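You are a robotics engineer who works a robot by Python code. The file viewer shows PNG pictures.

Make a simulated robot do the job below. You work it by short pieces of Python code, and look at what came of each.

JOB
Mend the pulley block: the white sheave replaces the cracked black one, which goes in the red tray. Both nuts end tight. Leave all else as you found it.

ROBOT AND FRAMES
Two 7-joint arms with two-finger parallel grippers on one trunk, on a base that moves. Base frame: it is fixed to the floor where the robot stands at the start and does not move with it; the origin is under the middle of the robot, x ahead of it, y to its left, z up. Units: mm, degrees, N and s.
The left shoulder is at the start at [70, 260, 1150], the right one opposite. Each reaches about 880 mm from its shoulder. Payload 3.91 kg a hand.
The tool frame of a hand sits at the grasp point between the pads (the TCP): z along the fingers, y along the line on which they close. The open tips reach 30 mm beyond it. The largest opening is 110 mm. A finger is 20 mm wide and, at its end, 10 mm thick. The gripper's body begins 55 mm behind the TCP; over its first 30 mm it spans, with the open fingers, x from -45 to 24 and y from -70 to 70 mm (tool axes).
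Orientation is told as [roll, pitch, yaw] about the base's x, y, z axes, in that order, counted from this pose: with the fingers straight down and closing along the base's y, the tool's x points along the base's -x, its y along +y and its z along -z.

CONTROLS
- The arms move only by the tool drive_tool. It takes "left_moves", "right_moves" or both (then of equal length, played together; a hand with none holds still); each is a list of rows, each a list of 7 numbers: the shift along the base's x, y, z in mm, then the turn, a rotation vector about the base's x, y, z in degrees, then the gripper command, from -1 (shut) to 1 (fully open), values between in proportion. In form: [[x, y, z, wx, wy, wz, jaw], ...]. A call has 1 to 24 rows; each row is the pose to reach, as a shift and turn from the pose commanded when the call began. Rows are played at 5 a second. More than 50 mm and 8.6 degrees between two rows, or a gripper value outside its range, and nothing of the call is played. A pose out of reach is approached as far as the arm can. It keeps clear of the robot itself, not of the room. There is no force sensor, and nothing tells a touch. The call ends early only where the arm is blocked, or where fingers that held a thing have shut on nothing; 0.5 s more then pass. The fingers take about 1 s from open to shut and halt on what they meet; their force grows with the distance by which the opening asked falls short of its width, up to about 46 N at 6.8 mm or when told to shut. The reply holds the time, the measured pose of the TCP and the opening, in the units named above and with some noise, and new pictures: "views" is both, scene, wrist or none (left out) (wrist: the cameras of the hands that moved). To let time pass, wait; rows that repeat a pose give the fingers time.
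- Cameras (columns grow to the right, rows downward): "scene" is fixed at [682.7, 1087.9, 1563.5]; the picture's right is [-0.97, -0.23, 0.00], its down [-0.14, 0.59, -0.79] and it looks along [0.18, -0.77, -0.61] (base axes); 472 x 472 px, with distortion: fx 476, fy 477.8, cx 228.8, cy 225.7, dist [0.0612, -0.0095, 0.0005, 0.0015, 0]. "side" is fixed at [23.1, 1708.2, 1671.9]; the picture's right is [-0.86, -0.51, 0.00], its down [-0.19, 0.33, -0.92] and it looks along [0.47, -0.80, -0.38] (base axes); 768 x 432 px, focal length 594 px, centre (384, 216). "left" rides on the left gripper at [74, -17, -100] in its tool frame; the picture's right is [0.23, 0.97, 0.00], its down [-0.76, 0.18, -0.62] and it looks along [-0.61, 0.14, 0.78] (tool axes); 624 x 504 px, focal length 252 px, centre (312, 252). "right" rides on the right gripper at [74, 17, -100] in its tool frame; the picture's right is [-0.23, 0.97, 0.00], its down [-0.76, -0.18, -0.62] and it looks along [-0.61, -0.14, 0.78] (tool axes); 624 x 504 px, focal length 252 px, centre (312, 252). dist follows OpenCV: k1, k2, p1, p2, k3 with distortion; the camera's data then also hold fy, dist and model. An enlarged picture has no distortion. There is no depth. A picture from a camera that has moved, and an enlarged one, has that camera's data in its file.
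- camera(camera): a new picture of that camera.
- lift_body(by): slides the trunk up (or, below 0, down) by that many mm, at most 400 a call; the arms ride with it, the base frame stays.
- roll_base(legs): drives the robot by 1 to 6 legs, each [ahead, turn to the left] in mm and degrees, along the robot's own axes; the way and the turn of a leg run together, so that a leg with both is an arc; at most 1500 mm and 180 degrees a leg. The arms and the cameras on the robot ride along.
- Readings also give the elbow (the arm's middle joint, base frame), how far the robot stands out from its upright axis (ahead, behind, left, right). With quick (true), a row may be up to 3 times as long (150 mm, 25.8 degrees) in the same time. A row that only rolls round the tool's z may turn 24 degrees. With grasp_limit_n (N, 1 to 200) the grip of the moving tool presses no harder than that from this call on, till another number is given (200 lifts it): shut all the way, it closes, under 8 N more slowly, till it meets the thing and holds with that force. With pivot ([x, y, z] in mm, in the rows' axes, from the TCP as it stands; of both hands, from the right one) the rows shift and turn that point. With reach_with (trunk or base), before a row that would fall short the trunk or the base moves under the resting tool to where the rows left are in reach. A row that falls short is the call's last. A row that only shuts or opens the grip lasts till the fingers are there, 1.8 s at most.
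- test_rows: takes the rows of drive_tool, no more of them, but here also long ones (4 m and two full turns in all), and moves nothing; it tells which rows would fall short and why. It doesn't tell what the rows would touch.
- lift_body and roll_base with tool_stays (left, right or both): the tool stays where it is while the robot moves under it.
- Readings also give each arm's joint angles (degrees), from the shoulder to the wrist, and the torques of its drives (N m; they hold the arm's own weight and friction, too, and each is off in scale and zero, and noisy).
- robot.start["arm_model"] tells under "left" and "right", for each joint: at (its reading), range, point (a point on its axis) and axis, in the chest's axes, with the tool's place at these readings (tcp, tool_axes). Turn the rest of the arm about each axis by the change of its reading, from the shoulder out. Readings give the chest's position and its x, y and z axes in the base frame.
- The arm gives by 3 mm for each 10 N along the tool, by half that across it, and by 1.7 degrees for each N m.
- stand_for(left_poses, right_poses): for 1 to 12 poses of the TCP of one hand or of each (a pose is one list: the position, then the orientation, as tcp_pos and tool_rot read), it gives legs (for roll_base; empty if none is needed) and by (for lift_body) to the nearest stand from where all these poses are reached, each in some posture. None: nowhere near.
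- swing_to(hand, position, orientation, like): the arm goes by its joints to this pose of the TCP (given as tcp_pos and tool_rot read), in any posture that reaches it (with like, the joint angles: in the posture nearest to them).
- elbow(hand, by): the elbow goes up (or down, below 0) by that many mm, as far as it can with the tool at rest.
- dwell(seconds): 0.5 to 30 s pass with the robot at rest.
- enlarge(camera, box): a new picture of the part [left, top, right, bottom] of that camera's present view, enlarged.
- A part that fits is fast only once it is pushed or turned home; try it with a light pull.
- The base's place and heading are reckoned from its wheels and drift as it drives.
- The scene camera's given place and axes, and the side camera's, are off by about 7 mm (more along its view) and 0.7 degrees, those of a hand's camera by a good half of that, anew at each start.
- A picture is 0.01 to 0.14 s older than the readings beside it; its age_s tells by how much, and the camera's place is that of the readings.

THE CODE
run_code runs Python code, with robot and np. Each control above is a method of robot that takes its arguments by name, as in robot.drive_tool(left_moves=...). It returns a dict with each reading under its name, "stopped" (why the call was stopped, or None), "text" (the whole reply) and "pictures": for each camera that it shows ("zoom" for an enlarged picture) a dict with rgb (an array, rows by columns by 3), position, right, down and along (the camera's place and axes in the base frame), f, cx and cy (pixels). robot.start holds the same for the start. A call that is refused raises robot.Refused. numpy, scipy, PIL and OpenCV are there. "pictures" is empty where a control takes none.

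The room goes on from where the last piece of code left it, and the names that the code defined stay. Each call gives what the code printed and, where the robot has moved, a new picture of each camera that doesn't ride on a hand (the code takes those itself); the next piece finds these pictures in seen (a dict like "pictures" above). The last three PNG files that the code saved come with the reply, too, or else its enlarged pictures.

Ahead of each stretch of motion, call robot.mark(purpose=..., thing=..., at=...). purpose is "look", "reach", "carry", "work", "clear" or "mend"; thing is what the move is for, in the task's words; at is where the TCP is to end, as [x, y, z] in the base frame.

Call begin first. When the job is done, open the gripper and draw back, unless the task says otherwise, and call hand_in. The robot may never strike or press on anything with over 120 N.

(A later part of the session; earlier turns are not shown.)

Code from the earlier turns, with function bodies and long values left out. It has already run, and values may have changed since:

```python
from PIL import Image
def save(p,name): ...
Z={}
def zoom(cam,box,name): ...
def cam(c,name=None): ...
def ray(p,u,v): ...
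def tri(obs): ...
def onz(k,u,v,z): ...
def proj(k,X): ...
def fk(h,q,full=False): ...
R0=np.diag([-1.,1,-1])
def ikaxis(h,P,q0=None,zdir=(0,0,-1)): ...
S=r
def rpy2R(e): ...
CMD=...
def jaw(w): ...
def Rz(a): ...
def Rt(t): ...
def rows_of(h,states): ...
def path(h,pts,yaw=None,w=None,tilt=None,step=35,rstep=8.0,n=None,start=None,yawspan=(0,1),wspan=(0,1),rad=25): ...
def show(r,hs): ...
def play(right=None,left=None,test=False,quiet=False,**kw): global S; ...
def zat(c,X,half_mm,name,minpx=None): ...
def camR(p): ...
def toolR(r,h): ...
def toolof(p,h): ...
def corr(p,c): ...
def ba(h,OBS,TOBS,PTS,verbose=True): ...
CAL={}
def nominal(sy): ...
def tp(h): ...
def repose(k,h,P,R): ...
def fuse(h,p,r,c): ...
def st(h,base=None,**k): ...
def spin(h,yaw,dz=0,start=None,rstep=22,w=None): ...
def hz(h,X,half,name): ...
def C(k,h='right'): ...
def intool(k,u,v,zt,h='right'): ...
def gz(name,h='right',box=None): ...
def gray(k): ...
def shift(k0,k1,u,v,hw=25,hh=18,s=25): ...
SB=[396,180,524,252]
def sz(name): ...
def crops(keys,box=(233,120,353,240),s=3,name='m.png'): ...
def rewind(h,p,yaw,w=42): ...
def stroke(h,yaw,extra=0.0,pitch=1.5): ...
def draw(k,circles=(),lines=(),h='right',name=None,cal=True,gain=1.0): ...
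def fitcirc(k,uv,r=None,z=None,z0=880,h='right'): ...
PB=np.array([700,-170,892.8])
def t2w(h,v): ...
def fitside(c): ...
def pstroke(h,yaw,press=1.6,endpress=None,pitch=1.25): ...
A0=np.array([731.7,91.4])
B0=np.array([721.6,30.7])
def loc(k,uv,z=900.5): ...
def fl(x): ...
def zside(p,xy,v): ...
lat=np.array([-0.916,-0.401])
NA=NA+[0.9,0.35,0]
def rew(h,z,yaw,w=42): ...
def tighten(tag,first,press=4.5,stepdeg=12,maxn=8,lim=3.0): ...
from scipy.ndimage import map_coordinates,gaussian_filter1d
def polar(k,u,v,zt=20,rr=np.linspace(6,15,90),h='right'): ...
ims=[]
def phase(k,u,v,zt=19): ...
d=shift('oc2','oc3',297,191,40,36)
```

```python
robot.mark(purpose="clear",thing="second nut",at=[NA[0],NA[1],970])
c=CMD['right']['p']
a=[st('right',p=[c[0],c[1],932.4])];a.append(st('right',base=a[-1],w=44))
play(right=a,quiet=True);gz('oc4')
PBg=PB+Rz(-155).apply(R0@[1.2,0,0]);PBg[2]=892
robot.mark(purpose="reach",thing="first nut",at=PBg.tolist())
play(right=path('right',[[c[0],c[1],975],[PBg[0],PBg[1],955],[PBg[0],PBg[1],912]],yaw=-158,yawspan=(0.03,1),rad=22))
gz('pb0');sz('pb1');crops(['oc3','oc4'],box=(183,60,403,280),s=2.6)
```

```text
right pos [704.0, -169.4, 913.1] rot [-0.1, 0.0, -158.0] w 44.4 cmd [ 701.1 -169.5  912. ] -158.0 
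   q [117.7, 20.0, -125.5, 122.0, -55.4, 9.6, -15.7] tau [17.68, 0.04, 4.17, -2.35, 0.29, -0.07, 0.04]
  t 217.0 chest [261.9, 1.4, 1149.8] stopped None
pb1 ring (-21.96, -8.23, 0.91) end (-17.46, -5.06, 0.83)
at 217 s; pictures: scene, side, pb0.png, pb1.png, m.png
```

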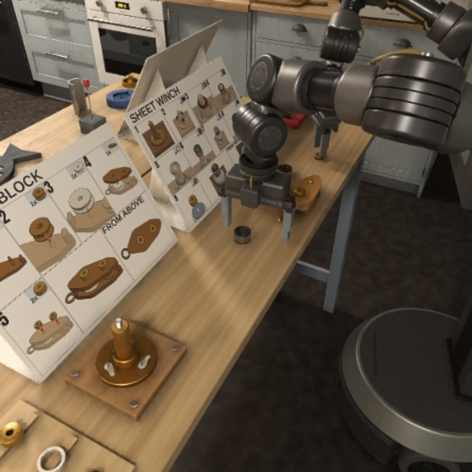

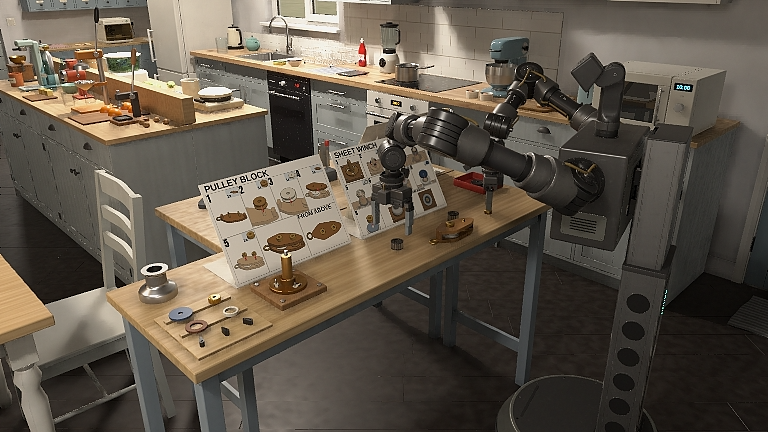

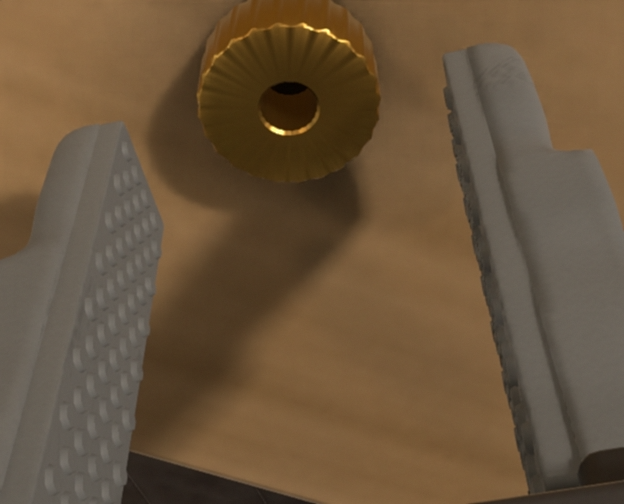

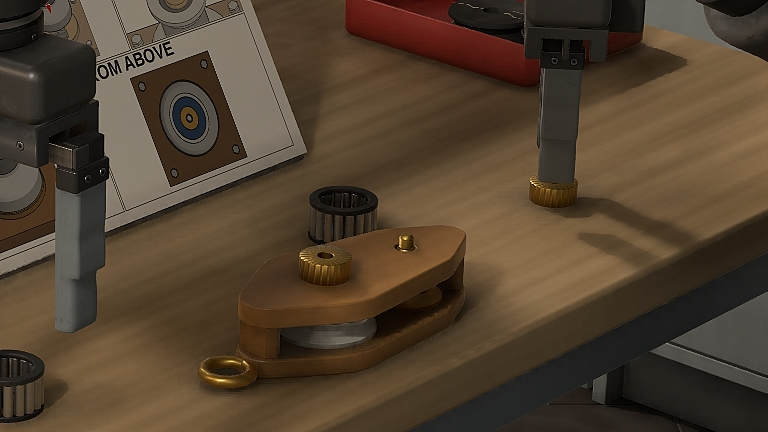

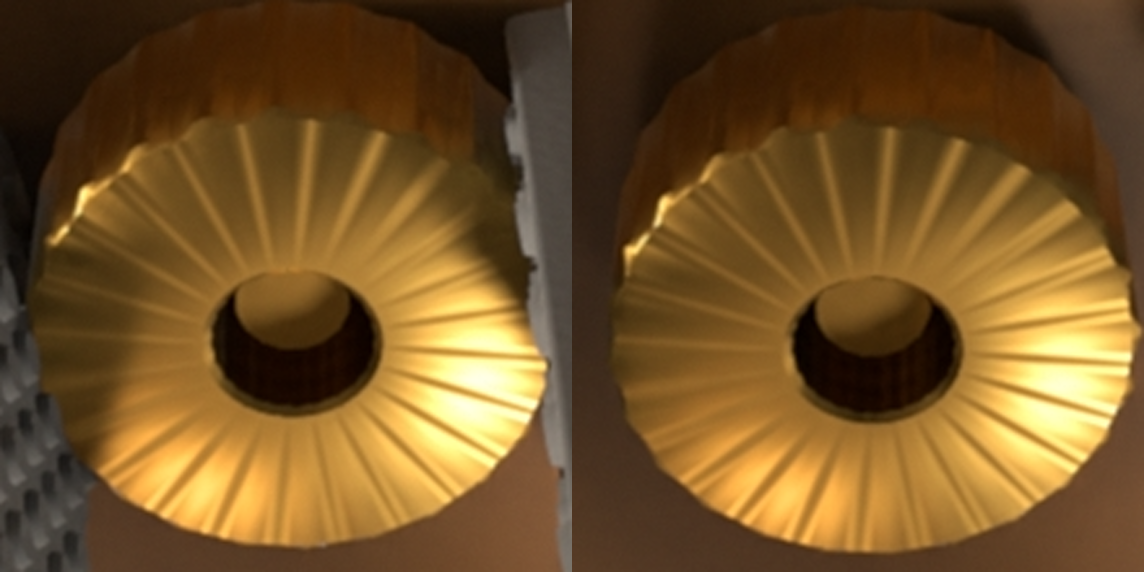

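```python
e=intool('pb0',289,108.5,40);print(e)
sd=C('pb1','side');dA=shift('v4','pb1',326,266,28,22);dB=shift('n1','pb1',389,236,9,10);print(dA,dB)
An=onz(sd,327+dA[0],255+dA[1],913.5);Bn=onz(sd,389.15+dB[0],226.9+dB[1],909.3);print(An,Bn)
A_=np.array([732.9,91.2]);dl=(An-Bn)[:2]@lat;AB=dl*lat+np.sqrt(61.5**2-dl**2)*np.array([-0.401,0.916]);print(A_-AB,np.degrees(np.arctan2(AB[1],AB[0])))
NB=np.r_[0.5*((A_-AB)+Bn[:2]),933.5];print(NB)
PBg=CMD['right']['p']+t2w('right',[e[0],e[1],0]);PBg[2]=892
robot.mark(purpose="reach",thing="first nut",at=PBg.tolist())
a=path('right',[PBg],step=10)
play(right=a+[st('right',base=a[-1],w=0)]);gz('pb2')
assert 24<S['right_grip_width']<29 and np.linalg.norm(NB[:2]-[709,34])<5
robot.mark(purpose="carry",thing="first nut",at=(NB+[0,0,4]).tolist())
c=CMD['right']['p']
play(right=path('right',[[c[0],c[1],950],[NB[0],NB[1],975],[NB[0],NB[1],947]],yaw=-2,yawspan=(0.02,1),rad=22))
hz('right',[NB[0]+10,NB[1]+28,915],48,'pb3');sz('pb4');gz('pb5')
crops(['pb1','pb4'],box=(345,180,475,280),s=4.5,name='m.png');save(Z['pb3'],'pb3b.png')
```

```text
[ 0.37531378 -0.7899389  40.        ]
(-2.41, -0.2, 0.9) (17.13, 6.63, 0.95)
[732.735545   92.2258216 913.5      ] [710.58095782  33.35680085 909.3       ]
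[709.95863541  34.1438616 ] 68.09572604541093
[710.26979661  33.75033123 933.5       ]
right pos [703.1, -167.9, 891.6] rot [-0.2, 0.0, -158.1] w 26.9 cmd [ 701.1 -168.6  892. ] -158.0 
   q [114.9, 19.6, -126.2, 121.4, -55.0, 6.8, -15.8] tau [18.84, -1.14, 4.1, -1.82, 0.08, -0.04, -0.03]
  t 219.1 chest [261.8, 1.5, 1149.8] stopped None
right pos [711.7, 34.9, 948.2] rot [-0.2, 0.1, -2.1] w 26.9 cmd [710.3  33.8 947. ] -2.0 
   q [125.7, -11.8, -126.4, 100.5, -41.1, 27.2, -155.4] tau [18.48, 5.81, 3.02, -4.33, 0.2, 0.1, 0.0]
  t 224.0 chest [261.8, 1.8, 1149.8] stopped None
pb4 ring (-21.97, -8.22, 0.91) end (-17.43, -5.05, 0.83)
at 224 s; pictures: scene, side, pb5.png, m.png, pb3b.png
```

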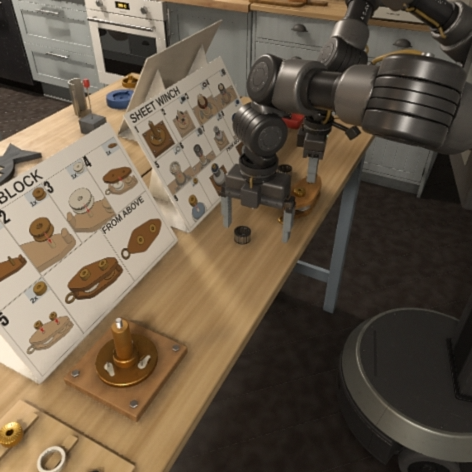

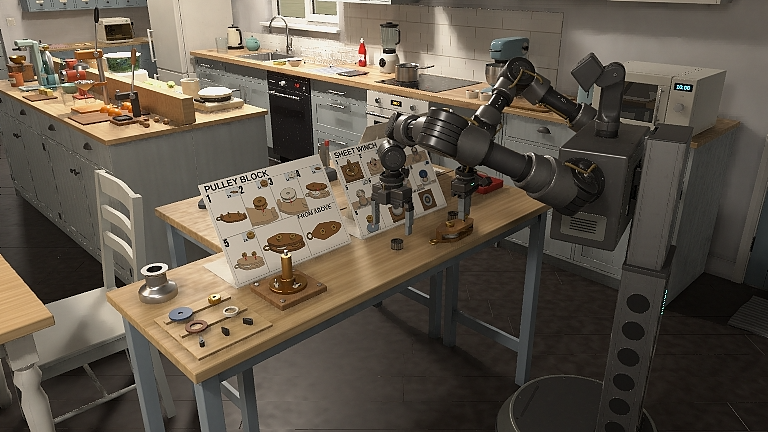

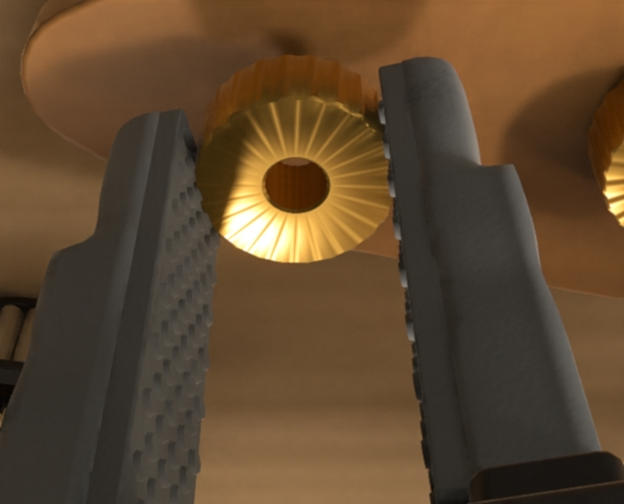

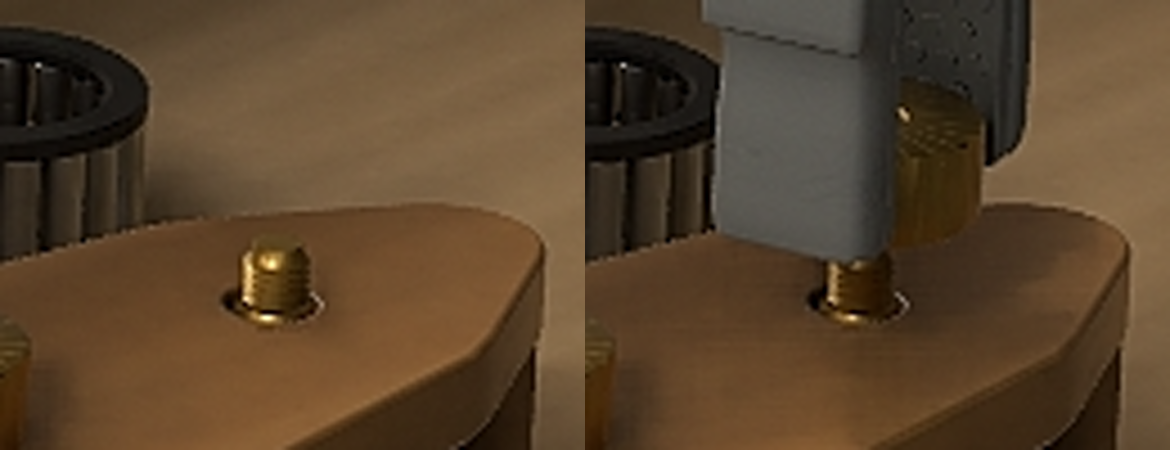

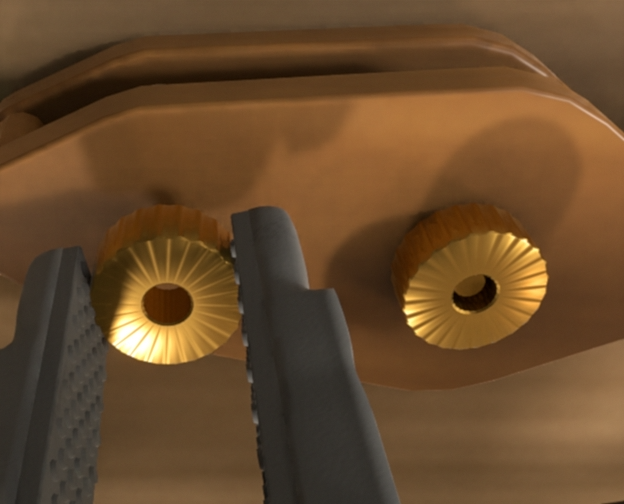

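```python
wA=t2w('right',intool('pb3',476,293,33.5));wn=t2w('right',intool('pb3',167.3,304,20))
err=wA[:2]-AB-wn[:2];print(err,err@lat)
assert np.linalg.norm(err)<2
NB[:2]+=0.7*err
robot.mark(purpose="carry",thing="first nut",at=(NB+[0,0,3.6]).tolist())
a=[st('right',p=NB+[0,0,11])]
a+=path('right',[NB+[0,0,3.5]],step=2.5,start=a[-1])
play(right=a)
gz('pb6');sz('pb7')
crops(['n5','pb5','pb6'])
```

```text
[-0.39754457 -0.26140302] 0.46897344152006154
right pos [712.3, 35.0, 940.0] rot [-0.1, 0.0, -2.1] w 26.9 cmd [710.   33.6 937. ] -2.0 
   q [124.7, -12.1, -126.9, 100.4, -40.9, 26.3, -155.5] tau [15.56, 4.93, 2.54, -3.56, 0.25, -0.2, -0.04]
  t 225.4 chest [261.2, 0.8, 1149.8] stopped None
pb7 ring (-21.85, -8.25, 0.91) end (-17.2, -5.12, 0.83)
at 225 s; pictures: scene, side, pb6.png, pb7.png, m.png
```

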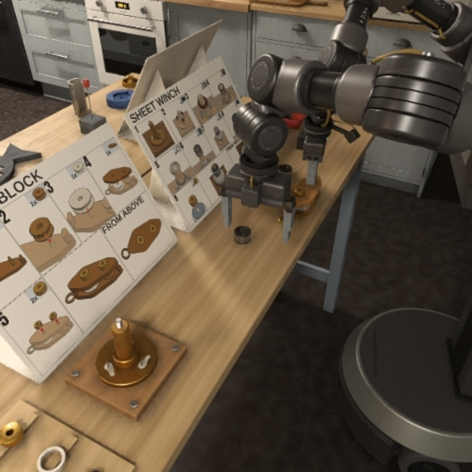

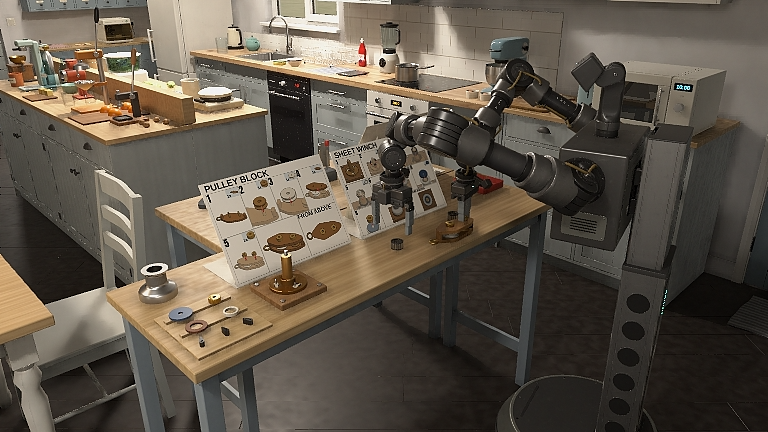

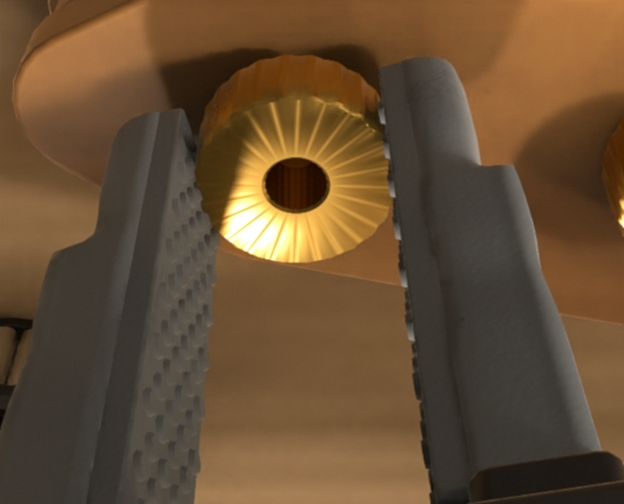

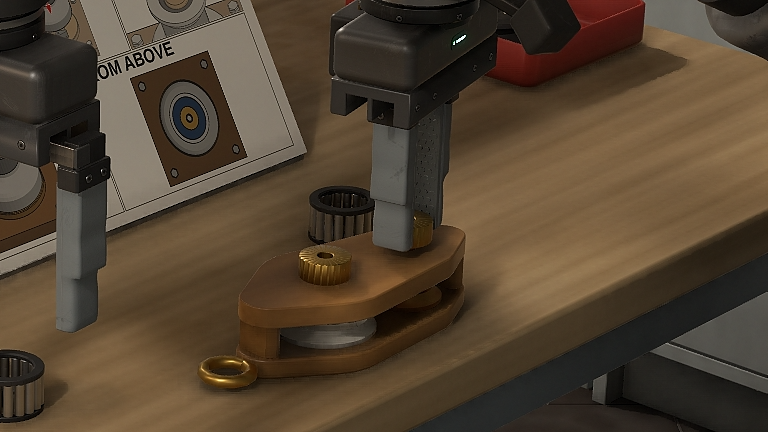

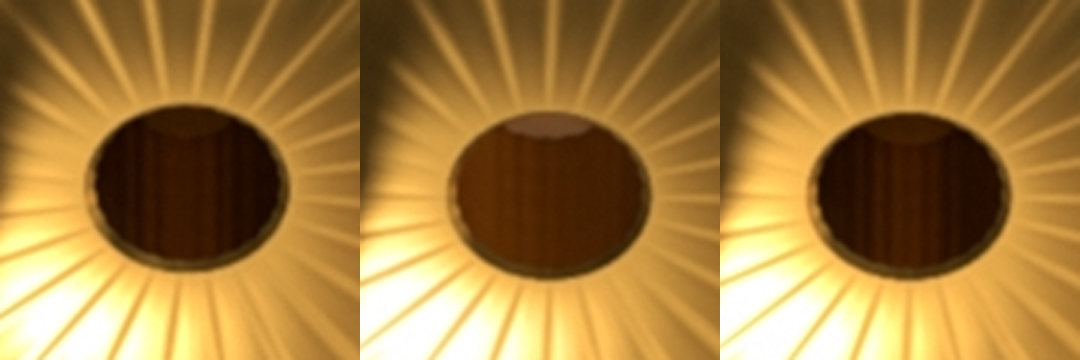

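```python
robot.mark(purpose="work",thing="first nut",at=NB.tolist())
play(right=spin('right',-331,dz=-1.2,rstep=21));REM=1440-329
gz('pc');zoom('side',SB,'pcs');print(shift('pb7','pcs',228,372,32,22))
crops(['pb6','pc','o0'])
```

```text
right pos [712.9, 34.6, 938.0] rot [-0.1, 0.2, 29.2] w 26.9 cmd [710.   33.6 935.8] -331.0 
   q [108.9, -5.6, -104.7, 96.4, -71.6, 17.1, 162.7] tau [17.58, 1.92, 4.75, -3.11, 0.1, -0.49, 0.03]
  t 229.4 chest [261.1, 0.7, 1149.6] stopped None
(-0.04, -0.01, 1.0)
at 229 s; pictures: scene, side, pc.png, pcs.png, m.png
```

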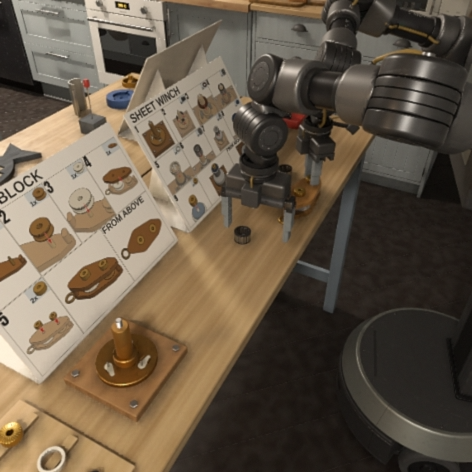

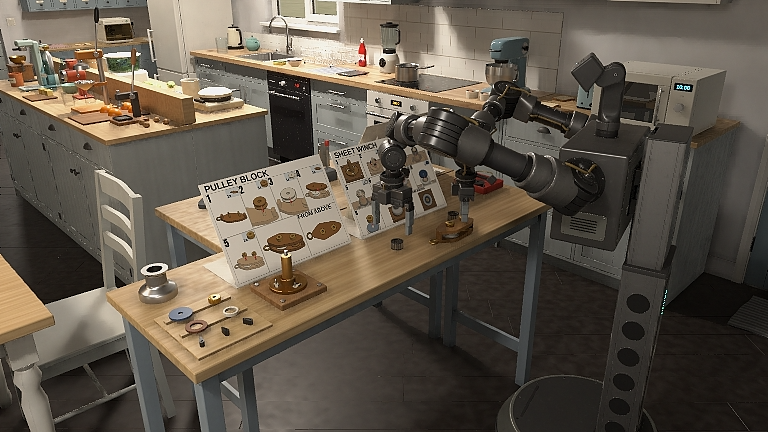

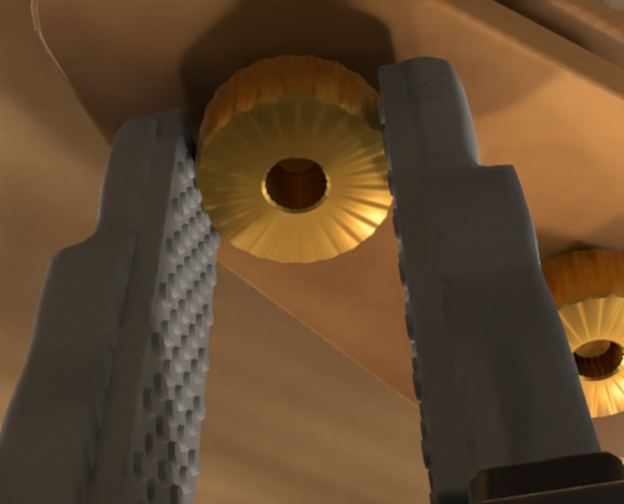

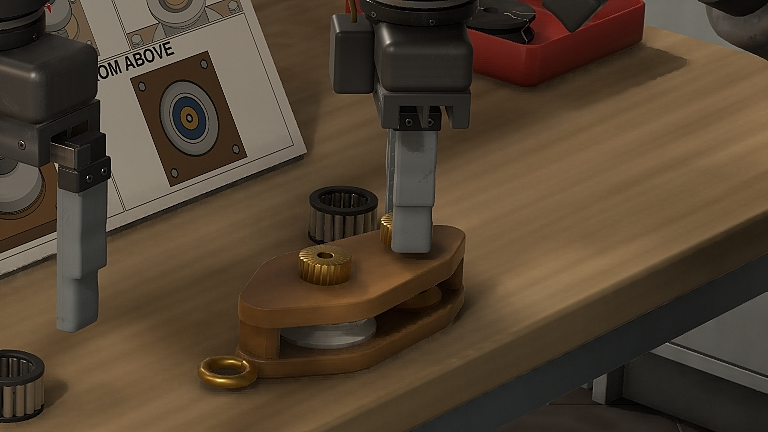

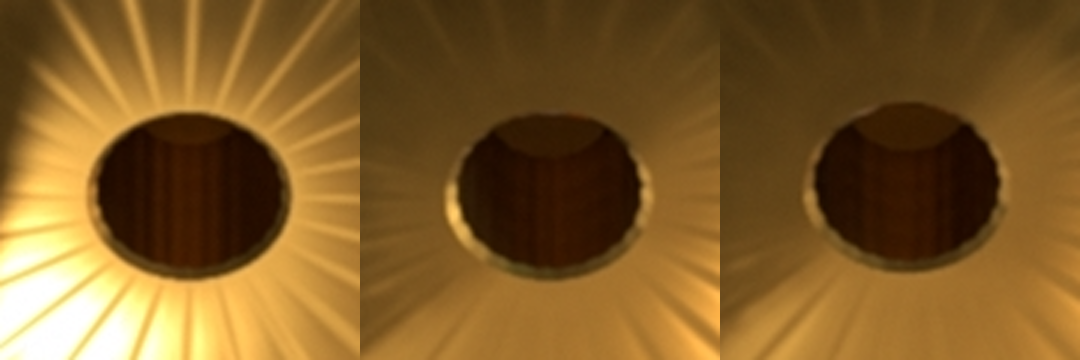

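```python
robot.mark(purpose="work",thing="first nut",at=NB.tolist())
ks=[]
for i in range(3):
    rew('right',933.7+REM/360*1.25,6)
    play(right=pstroke('right',-331,press=2.0));REM-=337
    gz(f'pd{i}');ks.append(f'pd{i}');zoom('side',SB,f'pds{i}')
    d=shift('pb7',f'pds{i}',228,372,32,22);print(d,REM)
    if d is None or abs(d[0])>8: print('block moved');break
crops(ks+['ob2'])
```

```text
right pos [711.1, 34.6, 935.8] rot [-0.2, 0.4, 29.2] w 26.1 cmd [710.   33.6 934.4] -331.0 
   q [108.5, -5.7, -104.6, 96.4, -71.9, 16.8, 162.7] tau [17.42, 2.57, 5.42, -2.38, 0.57, -0.65, 0.05]
  t 238.4 chest [261.3, 0.5, 1150.0] stopped None
(-1.67, -1.18, 0.98) 774
right pos [711.2, 34.3, 936.2] rot [-0.1, 0.2, 29.1] w 26.4 cmd [710.   33.6 933.2] -331.0 
   q [109.2, -5.7, -105.6, 96.6, -70.5, 17.2, 163.1] tau [17.2, 1.29, 4.4, -1.28, 0.04, 0.15, 0.08]
  t 247.4 chest [261.9, 1.5, 1150.1] stopped None
(-1.79, -1.3, 0.98) 437
right pos [713.1, 34.3, 934.8] rot [-0.1, 0.3, 29.0] w 26.8 cmd [710.   33.6 932. ] -331.0 
   q [107.3, -5.4, -103.3, 96.0, -73.5, 15.8, 162.3] tau [18.34, 3.05, 5.08, -2.74, 0.22, -0.57, 0.1]
  t 256.1 chest [260.9, 1.4, 1149.6] stopped None
(-2.61, -1.23, 0.98) 100
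at 256 s; pictures: scene, side, pd2.png, pds2.png, m.png
```

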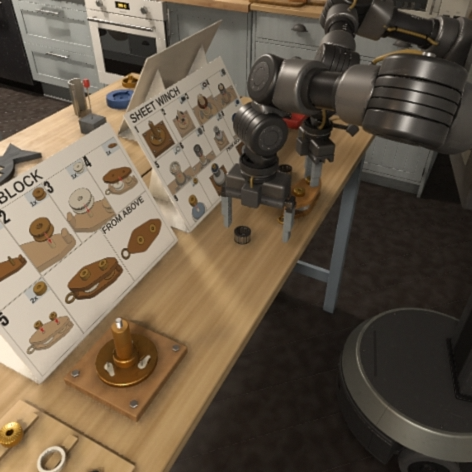

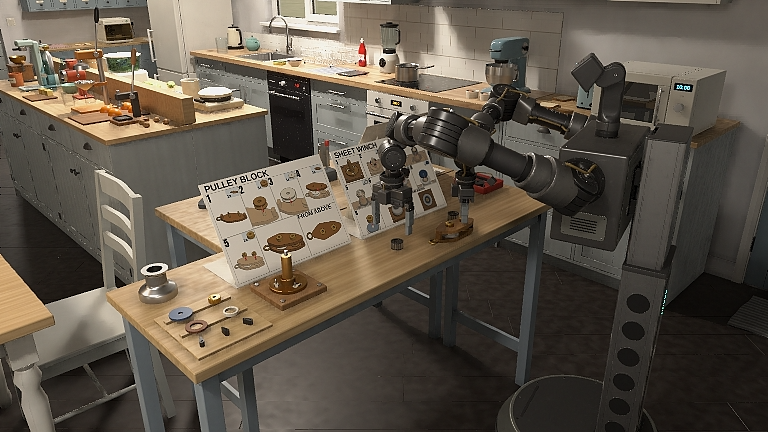

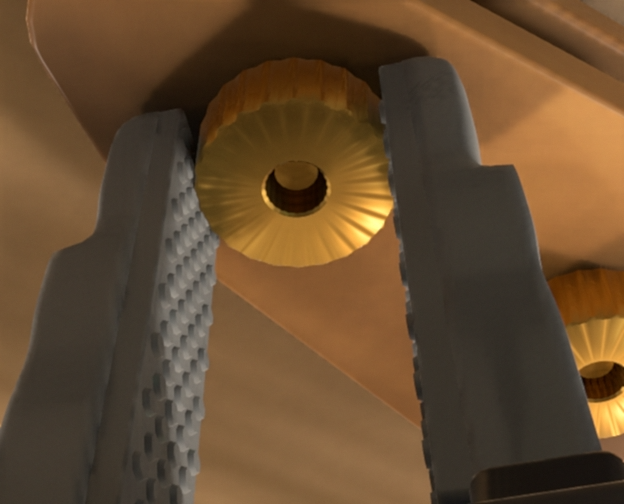

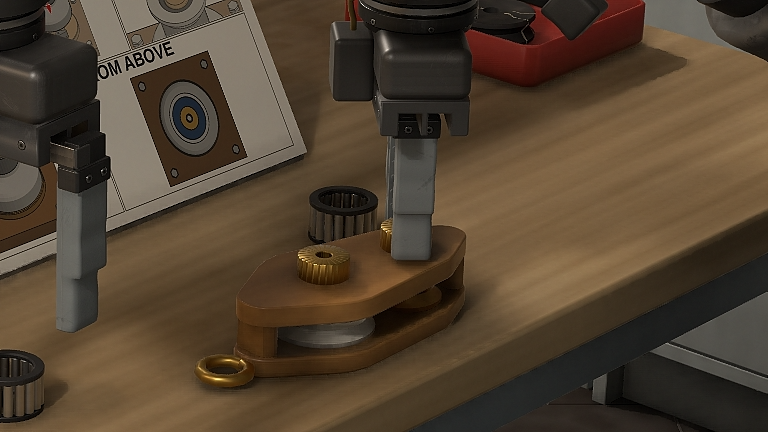

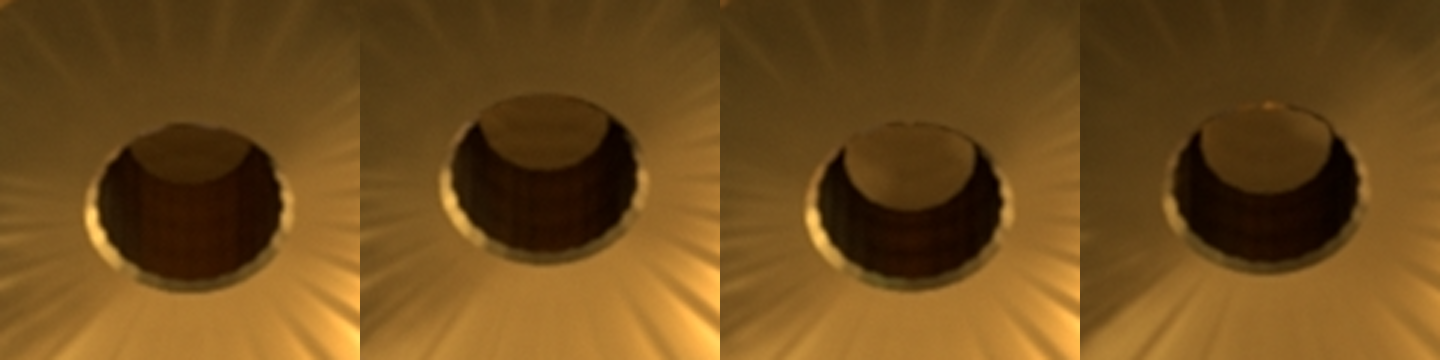

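```python
robot.mark(purpose="work",thing="first nut",at=NB.tolist())
rew('right',934.2,-170)
gz('pe');zoom('side',SB,'tB0')
a=[st('right',p=CMD['right']['p']-[0,0,6.0])];a+=spin('right',-170-112,start=a[-1],rstep=14)
ks=[]
for i in range(7):
    r=play(right=a,quiet=True);zoom('side',SB,'tB1');d=shift('tB0','tB1',225,371,32,22);gz(f'pf{i}');ks.append(f'pf{i}')
    print(i,CMD['right']['yaw'],'yaw',r['right_tool_rot'][2],'z',r['right_tcp_pos'][2],'w',r['right_grip_width'],'tau',r['right_joint torques'],'ring',d)
    if d is None or abs(d[0])>3 or abs(r['right_joint torques'][6])>0.43: break
    if i>=3 and abs(r['right_joint torques'][6])>0.25: break
    a=spin('right',CMD['right']['yaw']-7,rstep=7)
crops(ks[-3:],box=(183,60,403,280),s=2.0)
```

```text
0 -282.0 yaw 78.8 z 933.6 w 26.7 tau [13.99, 0.67, 2.99, -1.32, 0.28, 0.41, 0.24] ring (-0.08, -0.03, 1.0)
1 -289.0 yaw 71.7 z 933.5 w 26.7 tau [13.94, 1.16, 3.04, -1.5, 0.21, -0.11, 0.39] ring (-4.13, -2.05, 0.98)
at 263 s; pictures: scene, side, tB1.png, pf1.png, m.png
```

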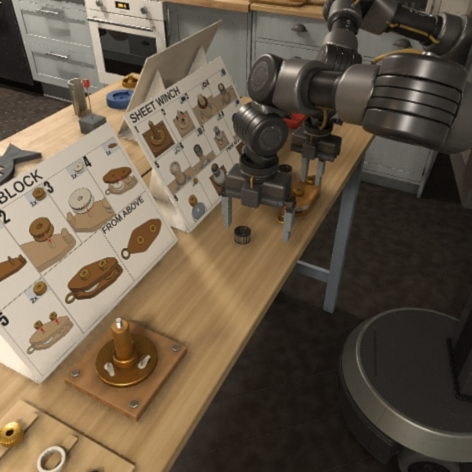

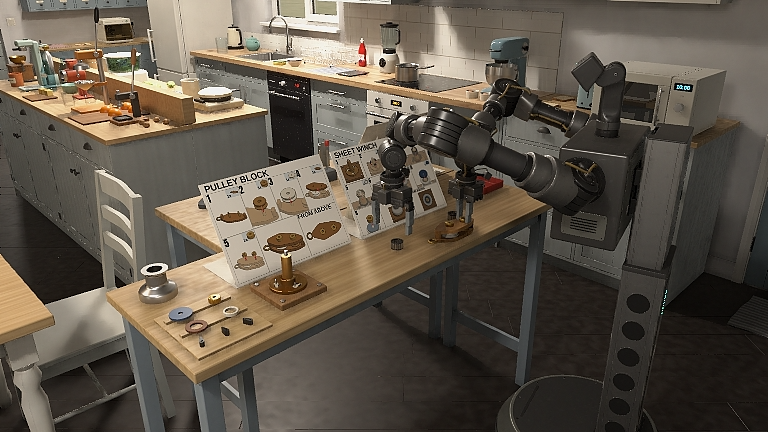

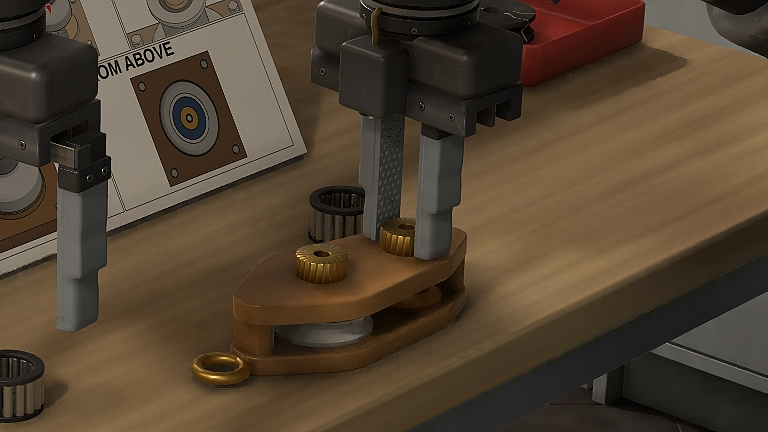

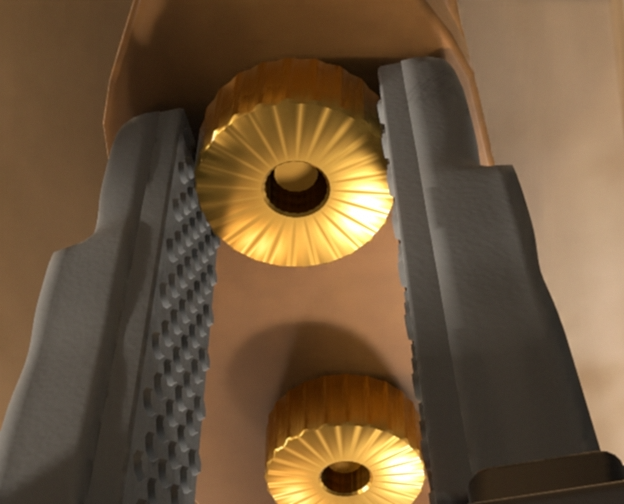

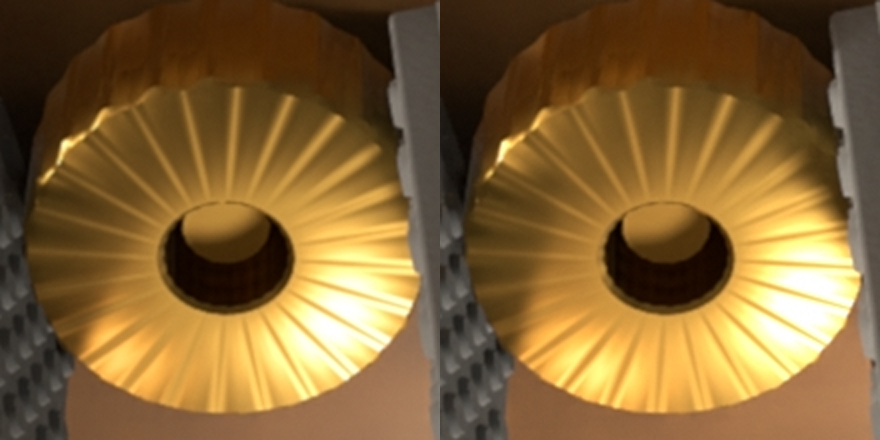

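```python
robot.mark(purpose="work",thing="first nut",at=NB.tolist())
a=[st('right',p=CMD['right']['p']-[0,0,1.3])];a+=spin('right',CMD['right']['yaw']-4,start=a[-1],rstep=7)
r=play(right=a);zoom('side',SB,'tB2');gz('pg')
print('ring',shift('tB1','tB2',221,369,32,22),'other nut in hand view',shift('pf0','pf1',345,478,40,22),shift('pf1','pg',345,478,40,22),'own',shift('pf1','pg',297,189,38,32))
crops(['pf1','pg'],box=(183,60,403,280),s=2.6);crops(['w1','pg','q1','oc4'],name='m2.png')
```

```text
right pos [712.2, 35.0, 933.0] rot [-0.3, -0.1, 67.7] w 26.8 cmd [710.   33.6 926.9] -293.0 
   q [110.4, -6.1, -108.1, 97.5, -67.3, 17.2, 125.8] tau [13.19, 0.81, 3.72, -1.2, 0.71, 0.54, 0.38]
  t 263.5 chest [260.4, 0.0, 1151.1] stopped None
ring (-1.3, -0.54, 0.97) other nut in hand view None (22.46, -2.21, 0.99) own (-0.3, 1.39, 0.99)
at 263 s; pictures: scene, side, pg.png, m.png, m2.png
```

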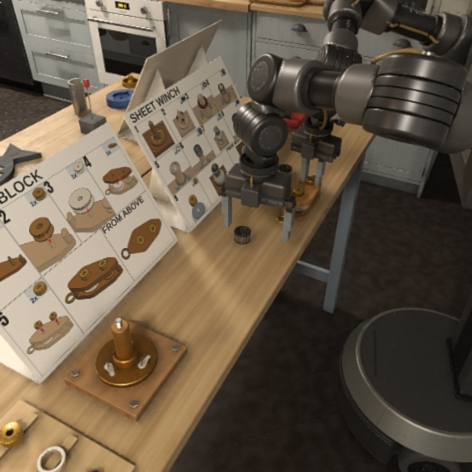

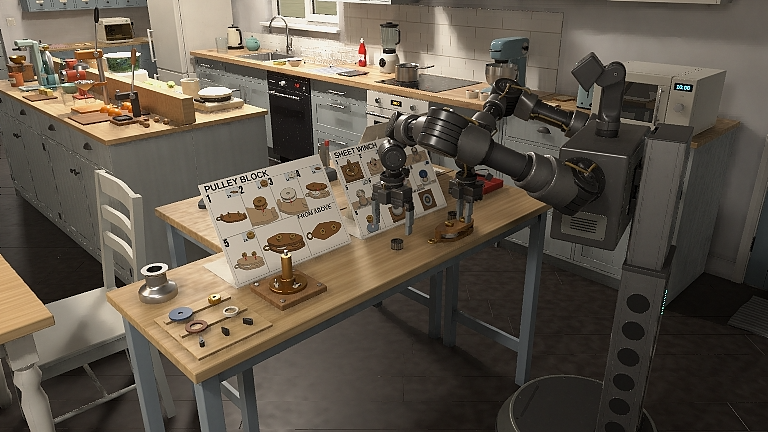

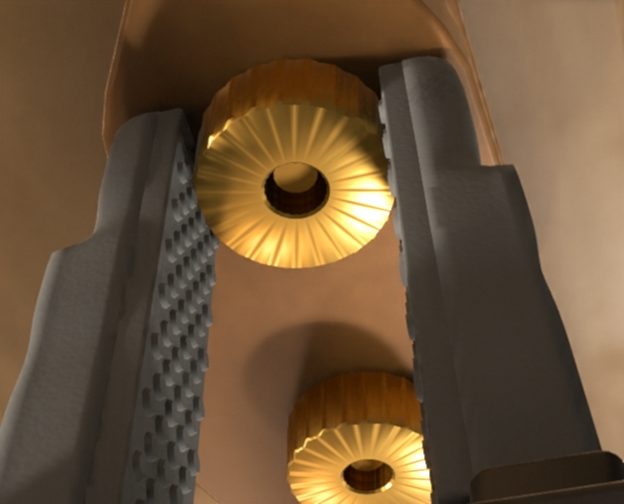

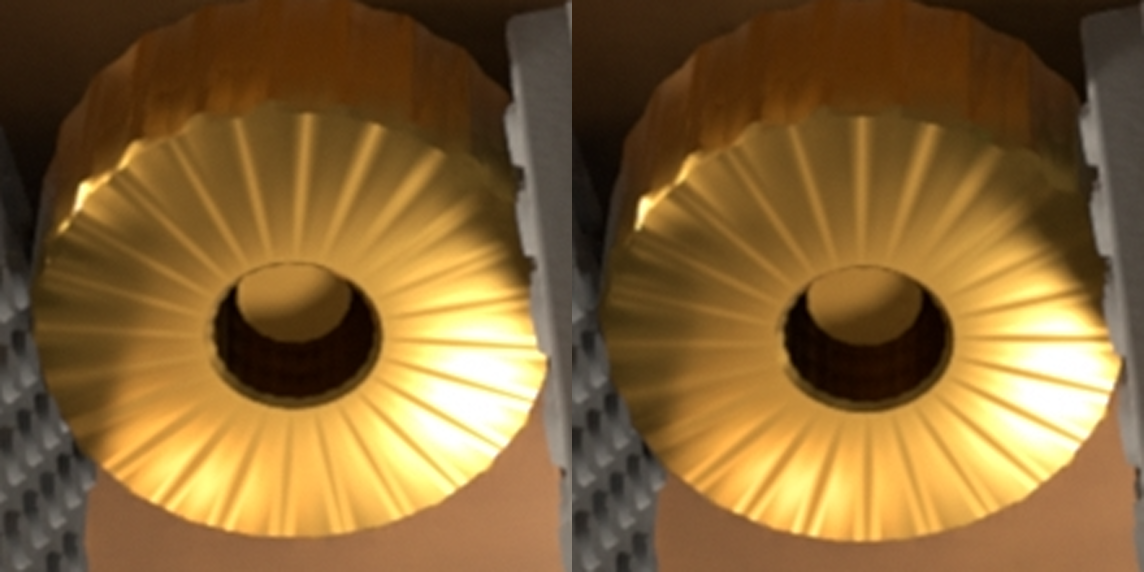

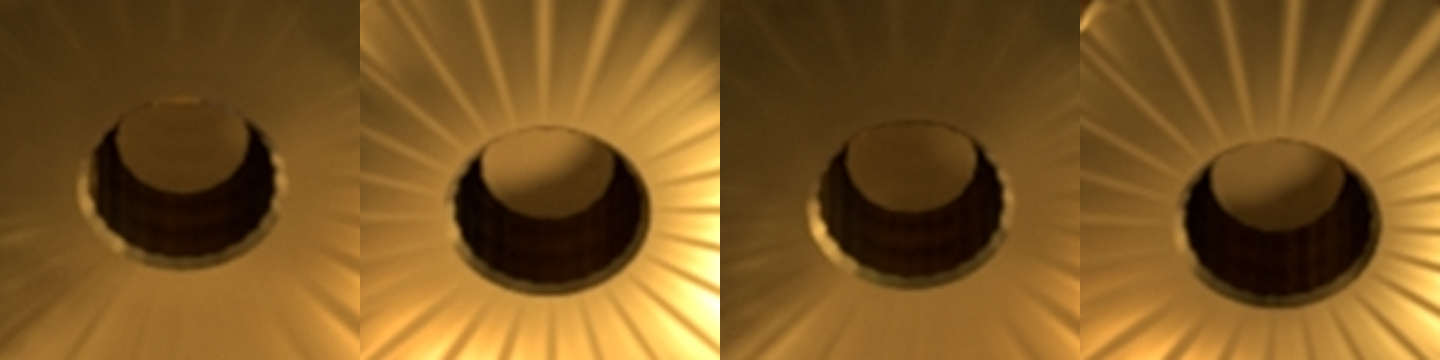

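```python
END=[660,-120,1070]
robot.mark(purpose="clear",thing="pulley block",at=END)
c=CMD['right']['p']
a=[st('right',p=[c[0],c[1],933.0])];a.append(st('right',base=a[-1],w=46))
a+=path('right',[[c[0],c[1],990],END],w=110,wspan=(0.25,1),start=a[-1],step=35,rad=25)
play(right=a)
zoom('side',[380,160,540,260],'f0');cam('right','f1');repose('f1','right',*fuse('right',Z['f1'],S,CMD['right']));zoom('side',SB,'f2')
sd=C('f2','side');dA=shift('v4','f2',326,266,28,22);dB=shift('v4','f2',390,231,26,19);print(dA,dB)
An=onz(sd,327+dA[0],255+dA[1],913.5);Bn=onz(sd,390.5+dB[0],220.5+dB[1],913.5)
print(An,Bn,'heading',np.degrees(np.arctan2(*(An-Bn)[[1,0]])),'centre moved',np.linalg.norm((An+Bn)[:2]/2-(A0+B0)/2))
print('bearings',shift('v4','f2',343,198,38,16),shift('v4','f2',28,385,22,36),'tray',shift('v4','f2',530,70,40,18),'sheet',shift('v4','f2',285,140,30,25))
```

```text
right pos [660.6, -120.1, 1069.8] rot [0.0, 0.0, 67.0] w 109.5 cmd [ 660. -120. 1070.] -293.0 
   q [129.5, 19.6, -102.0, 124.3, -69.6, 31.5, 129.1] tau [15.43, -0.57, 4.56, -4.13, 0.11, 0.08, -0.05]
  t 266.4 chest [261.5, 2.5, 1151.7] stopped None
(-4.35, -1.22, 0.87) (15.78, 6.18, 0.94)
[734.20871013  91.50261984 913.5       ] [710.66212493  33.75461498 913.5       ] heading 67.81696068012224 centre moved 4.500526446661107
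bearings (0.07, -0.23, 0.96) (0.06, -0.05, 0.97) tray (-2.05, -0.75, 0.94) sheet (0.0, -0.05, 1.0)
at 266 s; pictures: scene, side, f0.png, f1.png, f2.png
```

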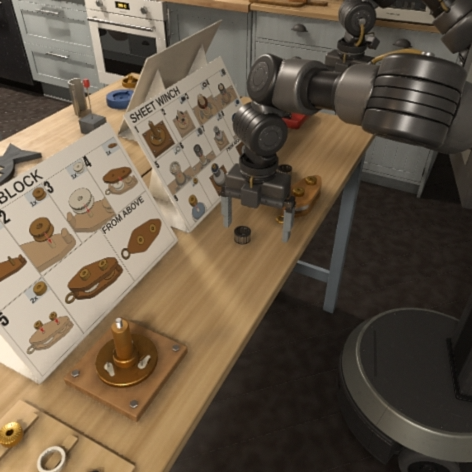

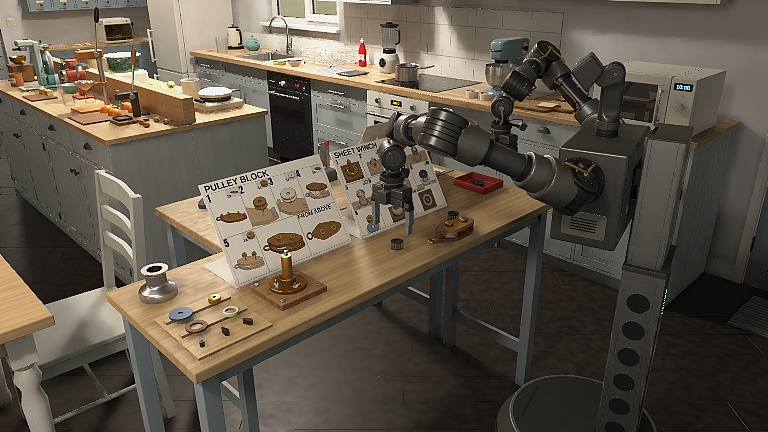

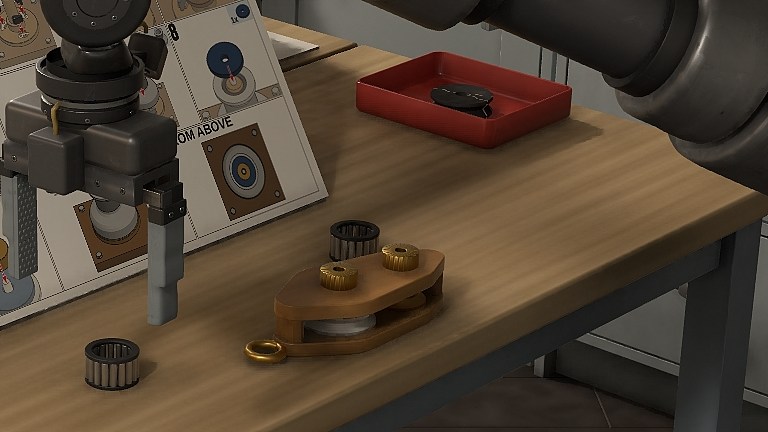

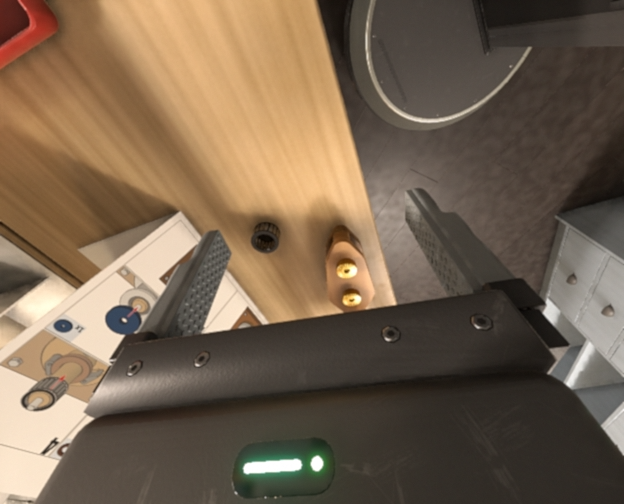

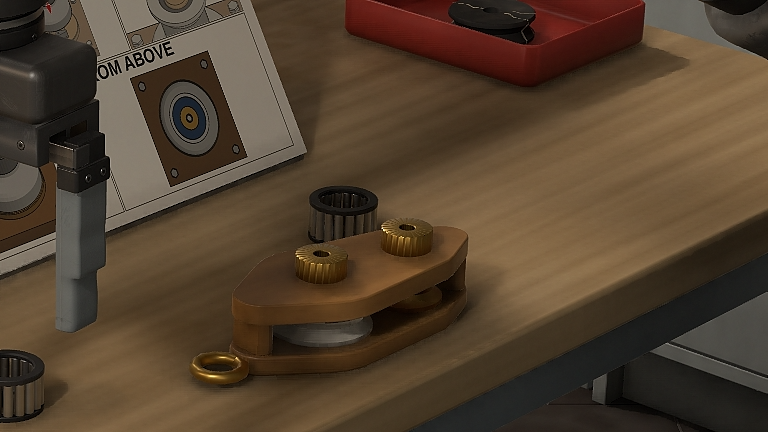

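Request:
hand_in()

```text
Handed in.
```

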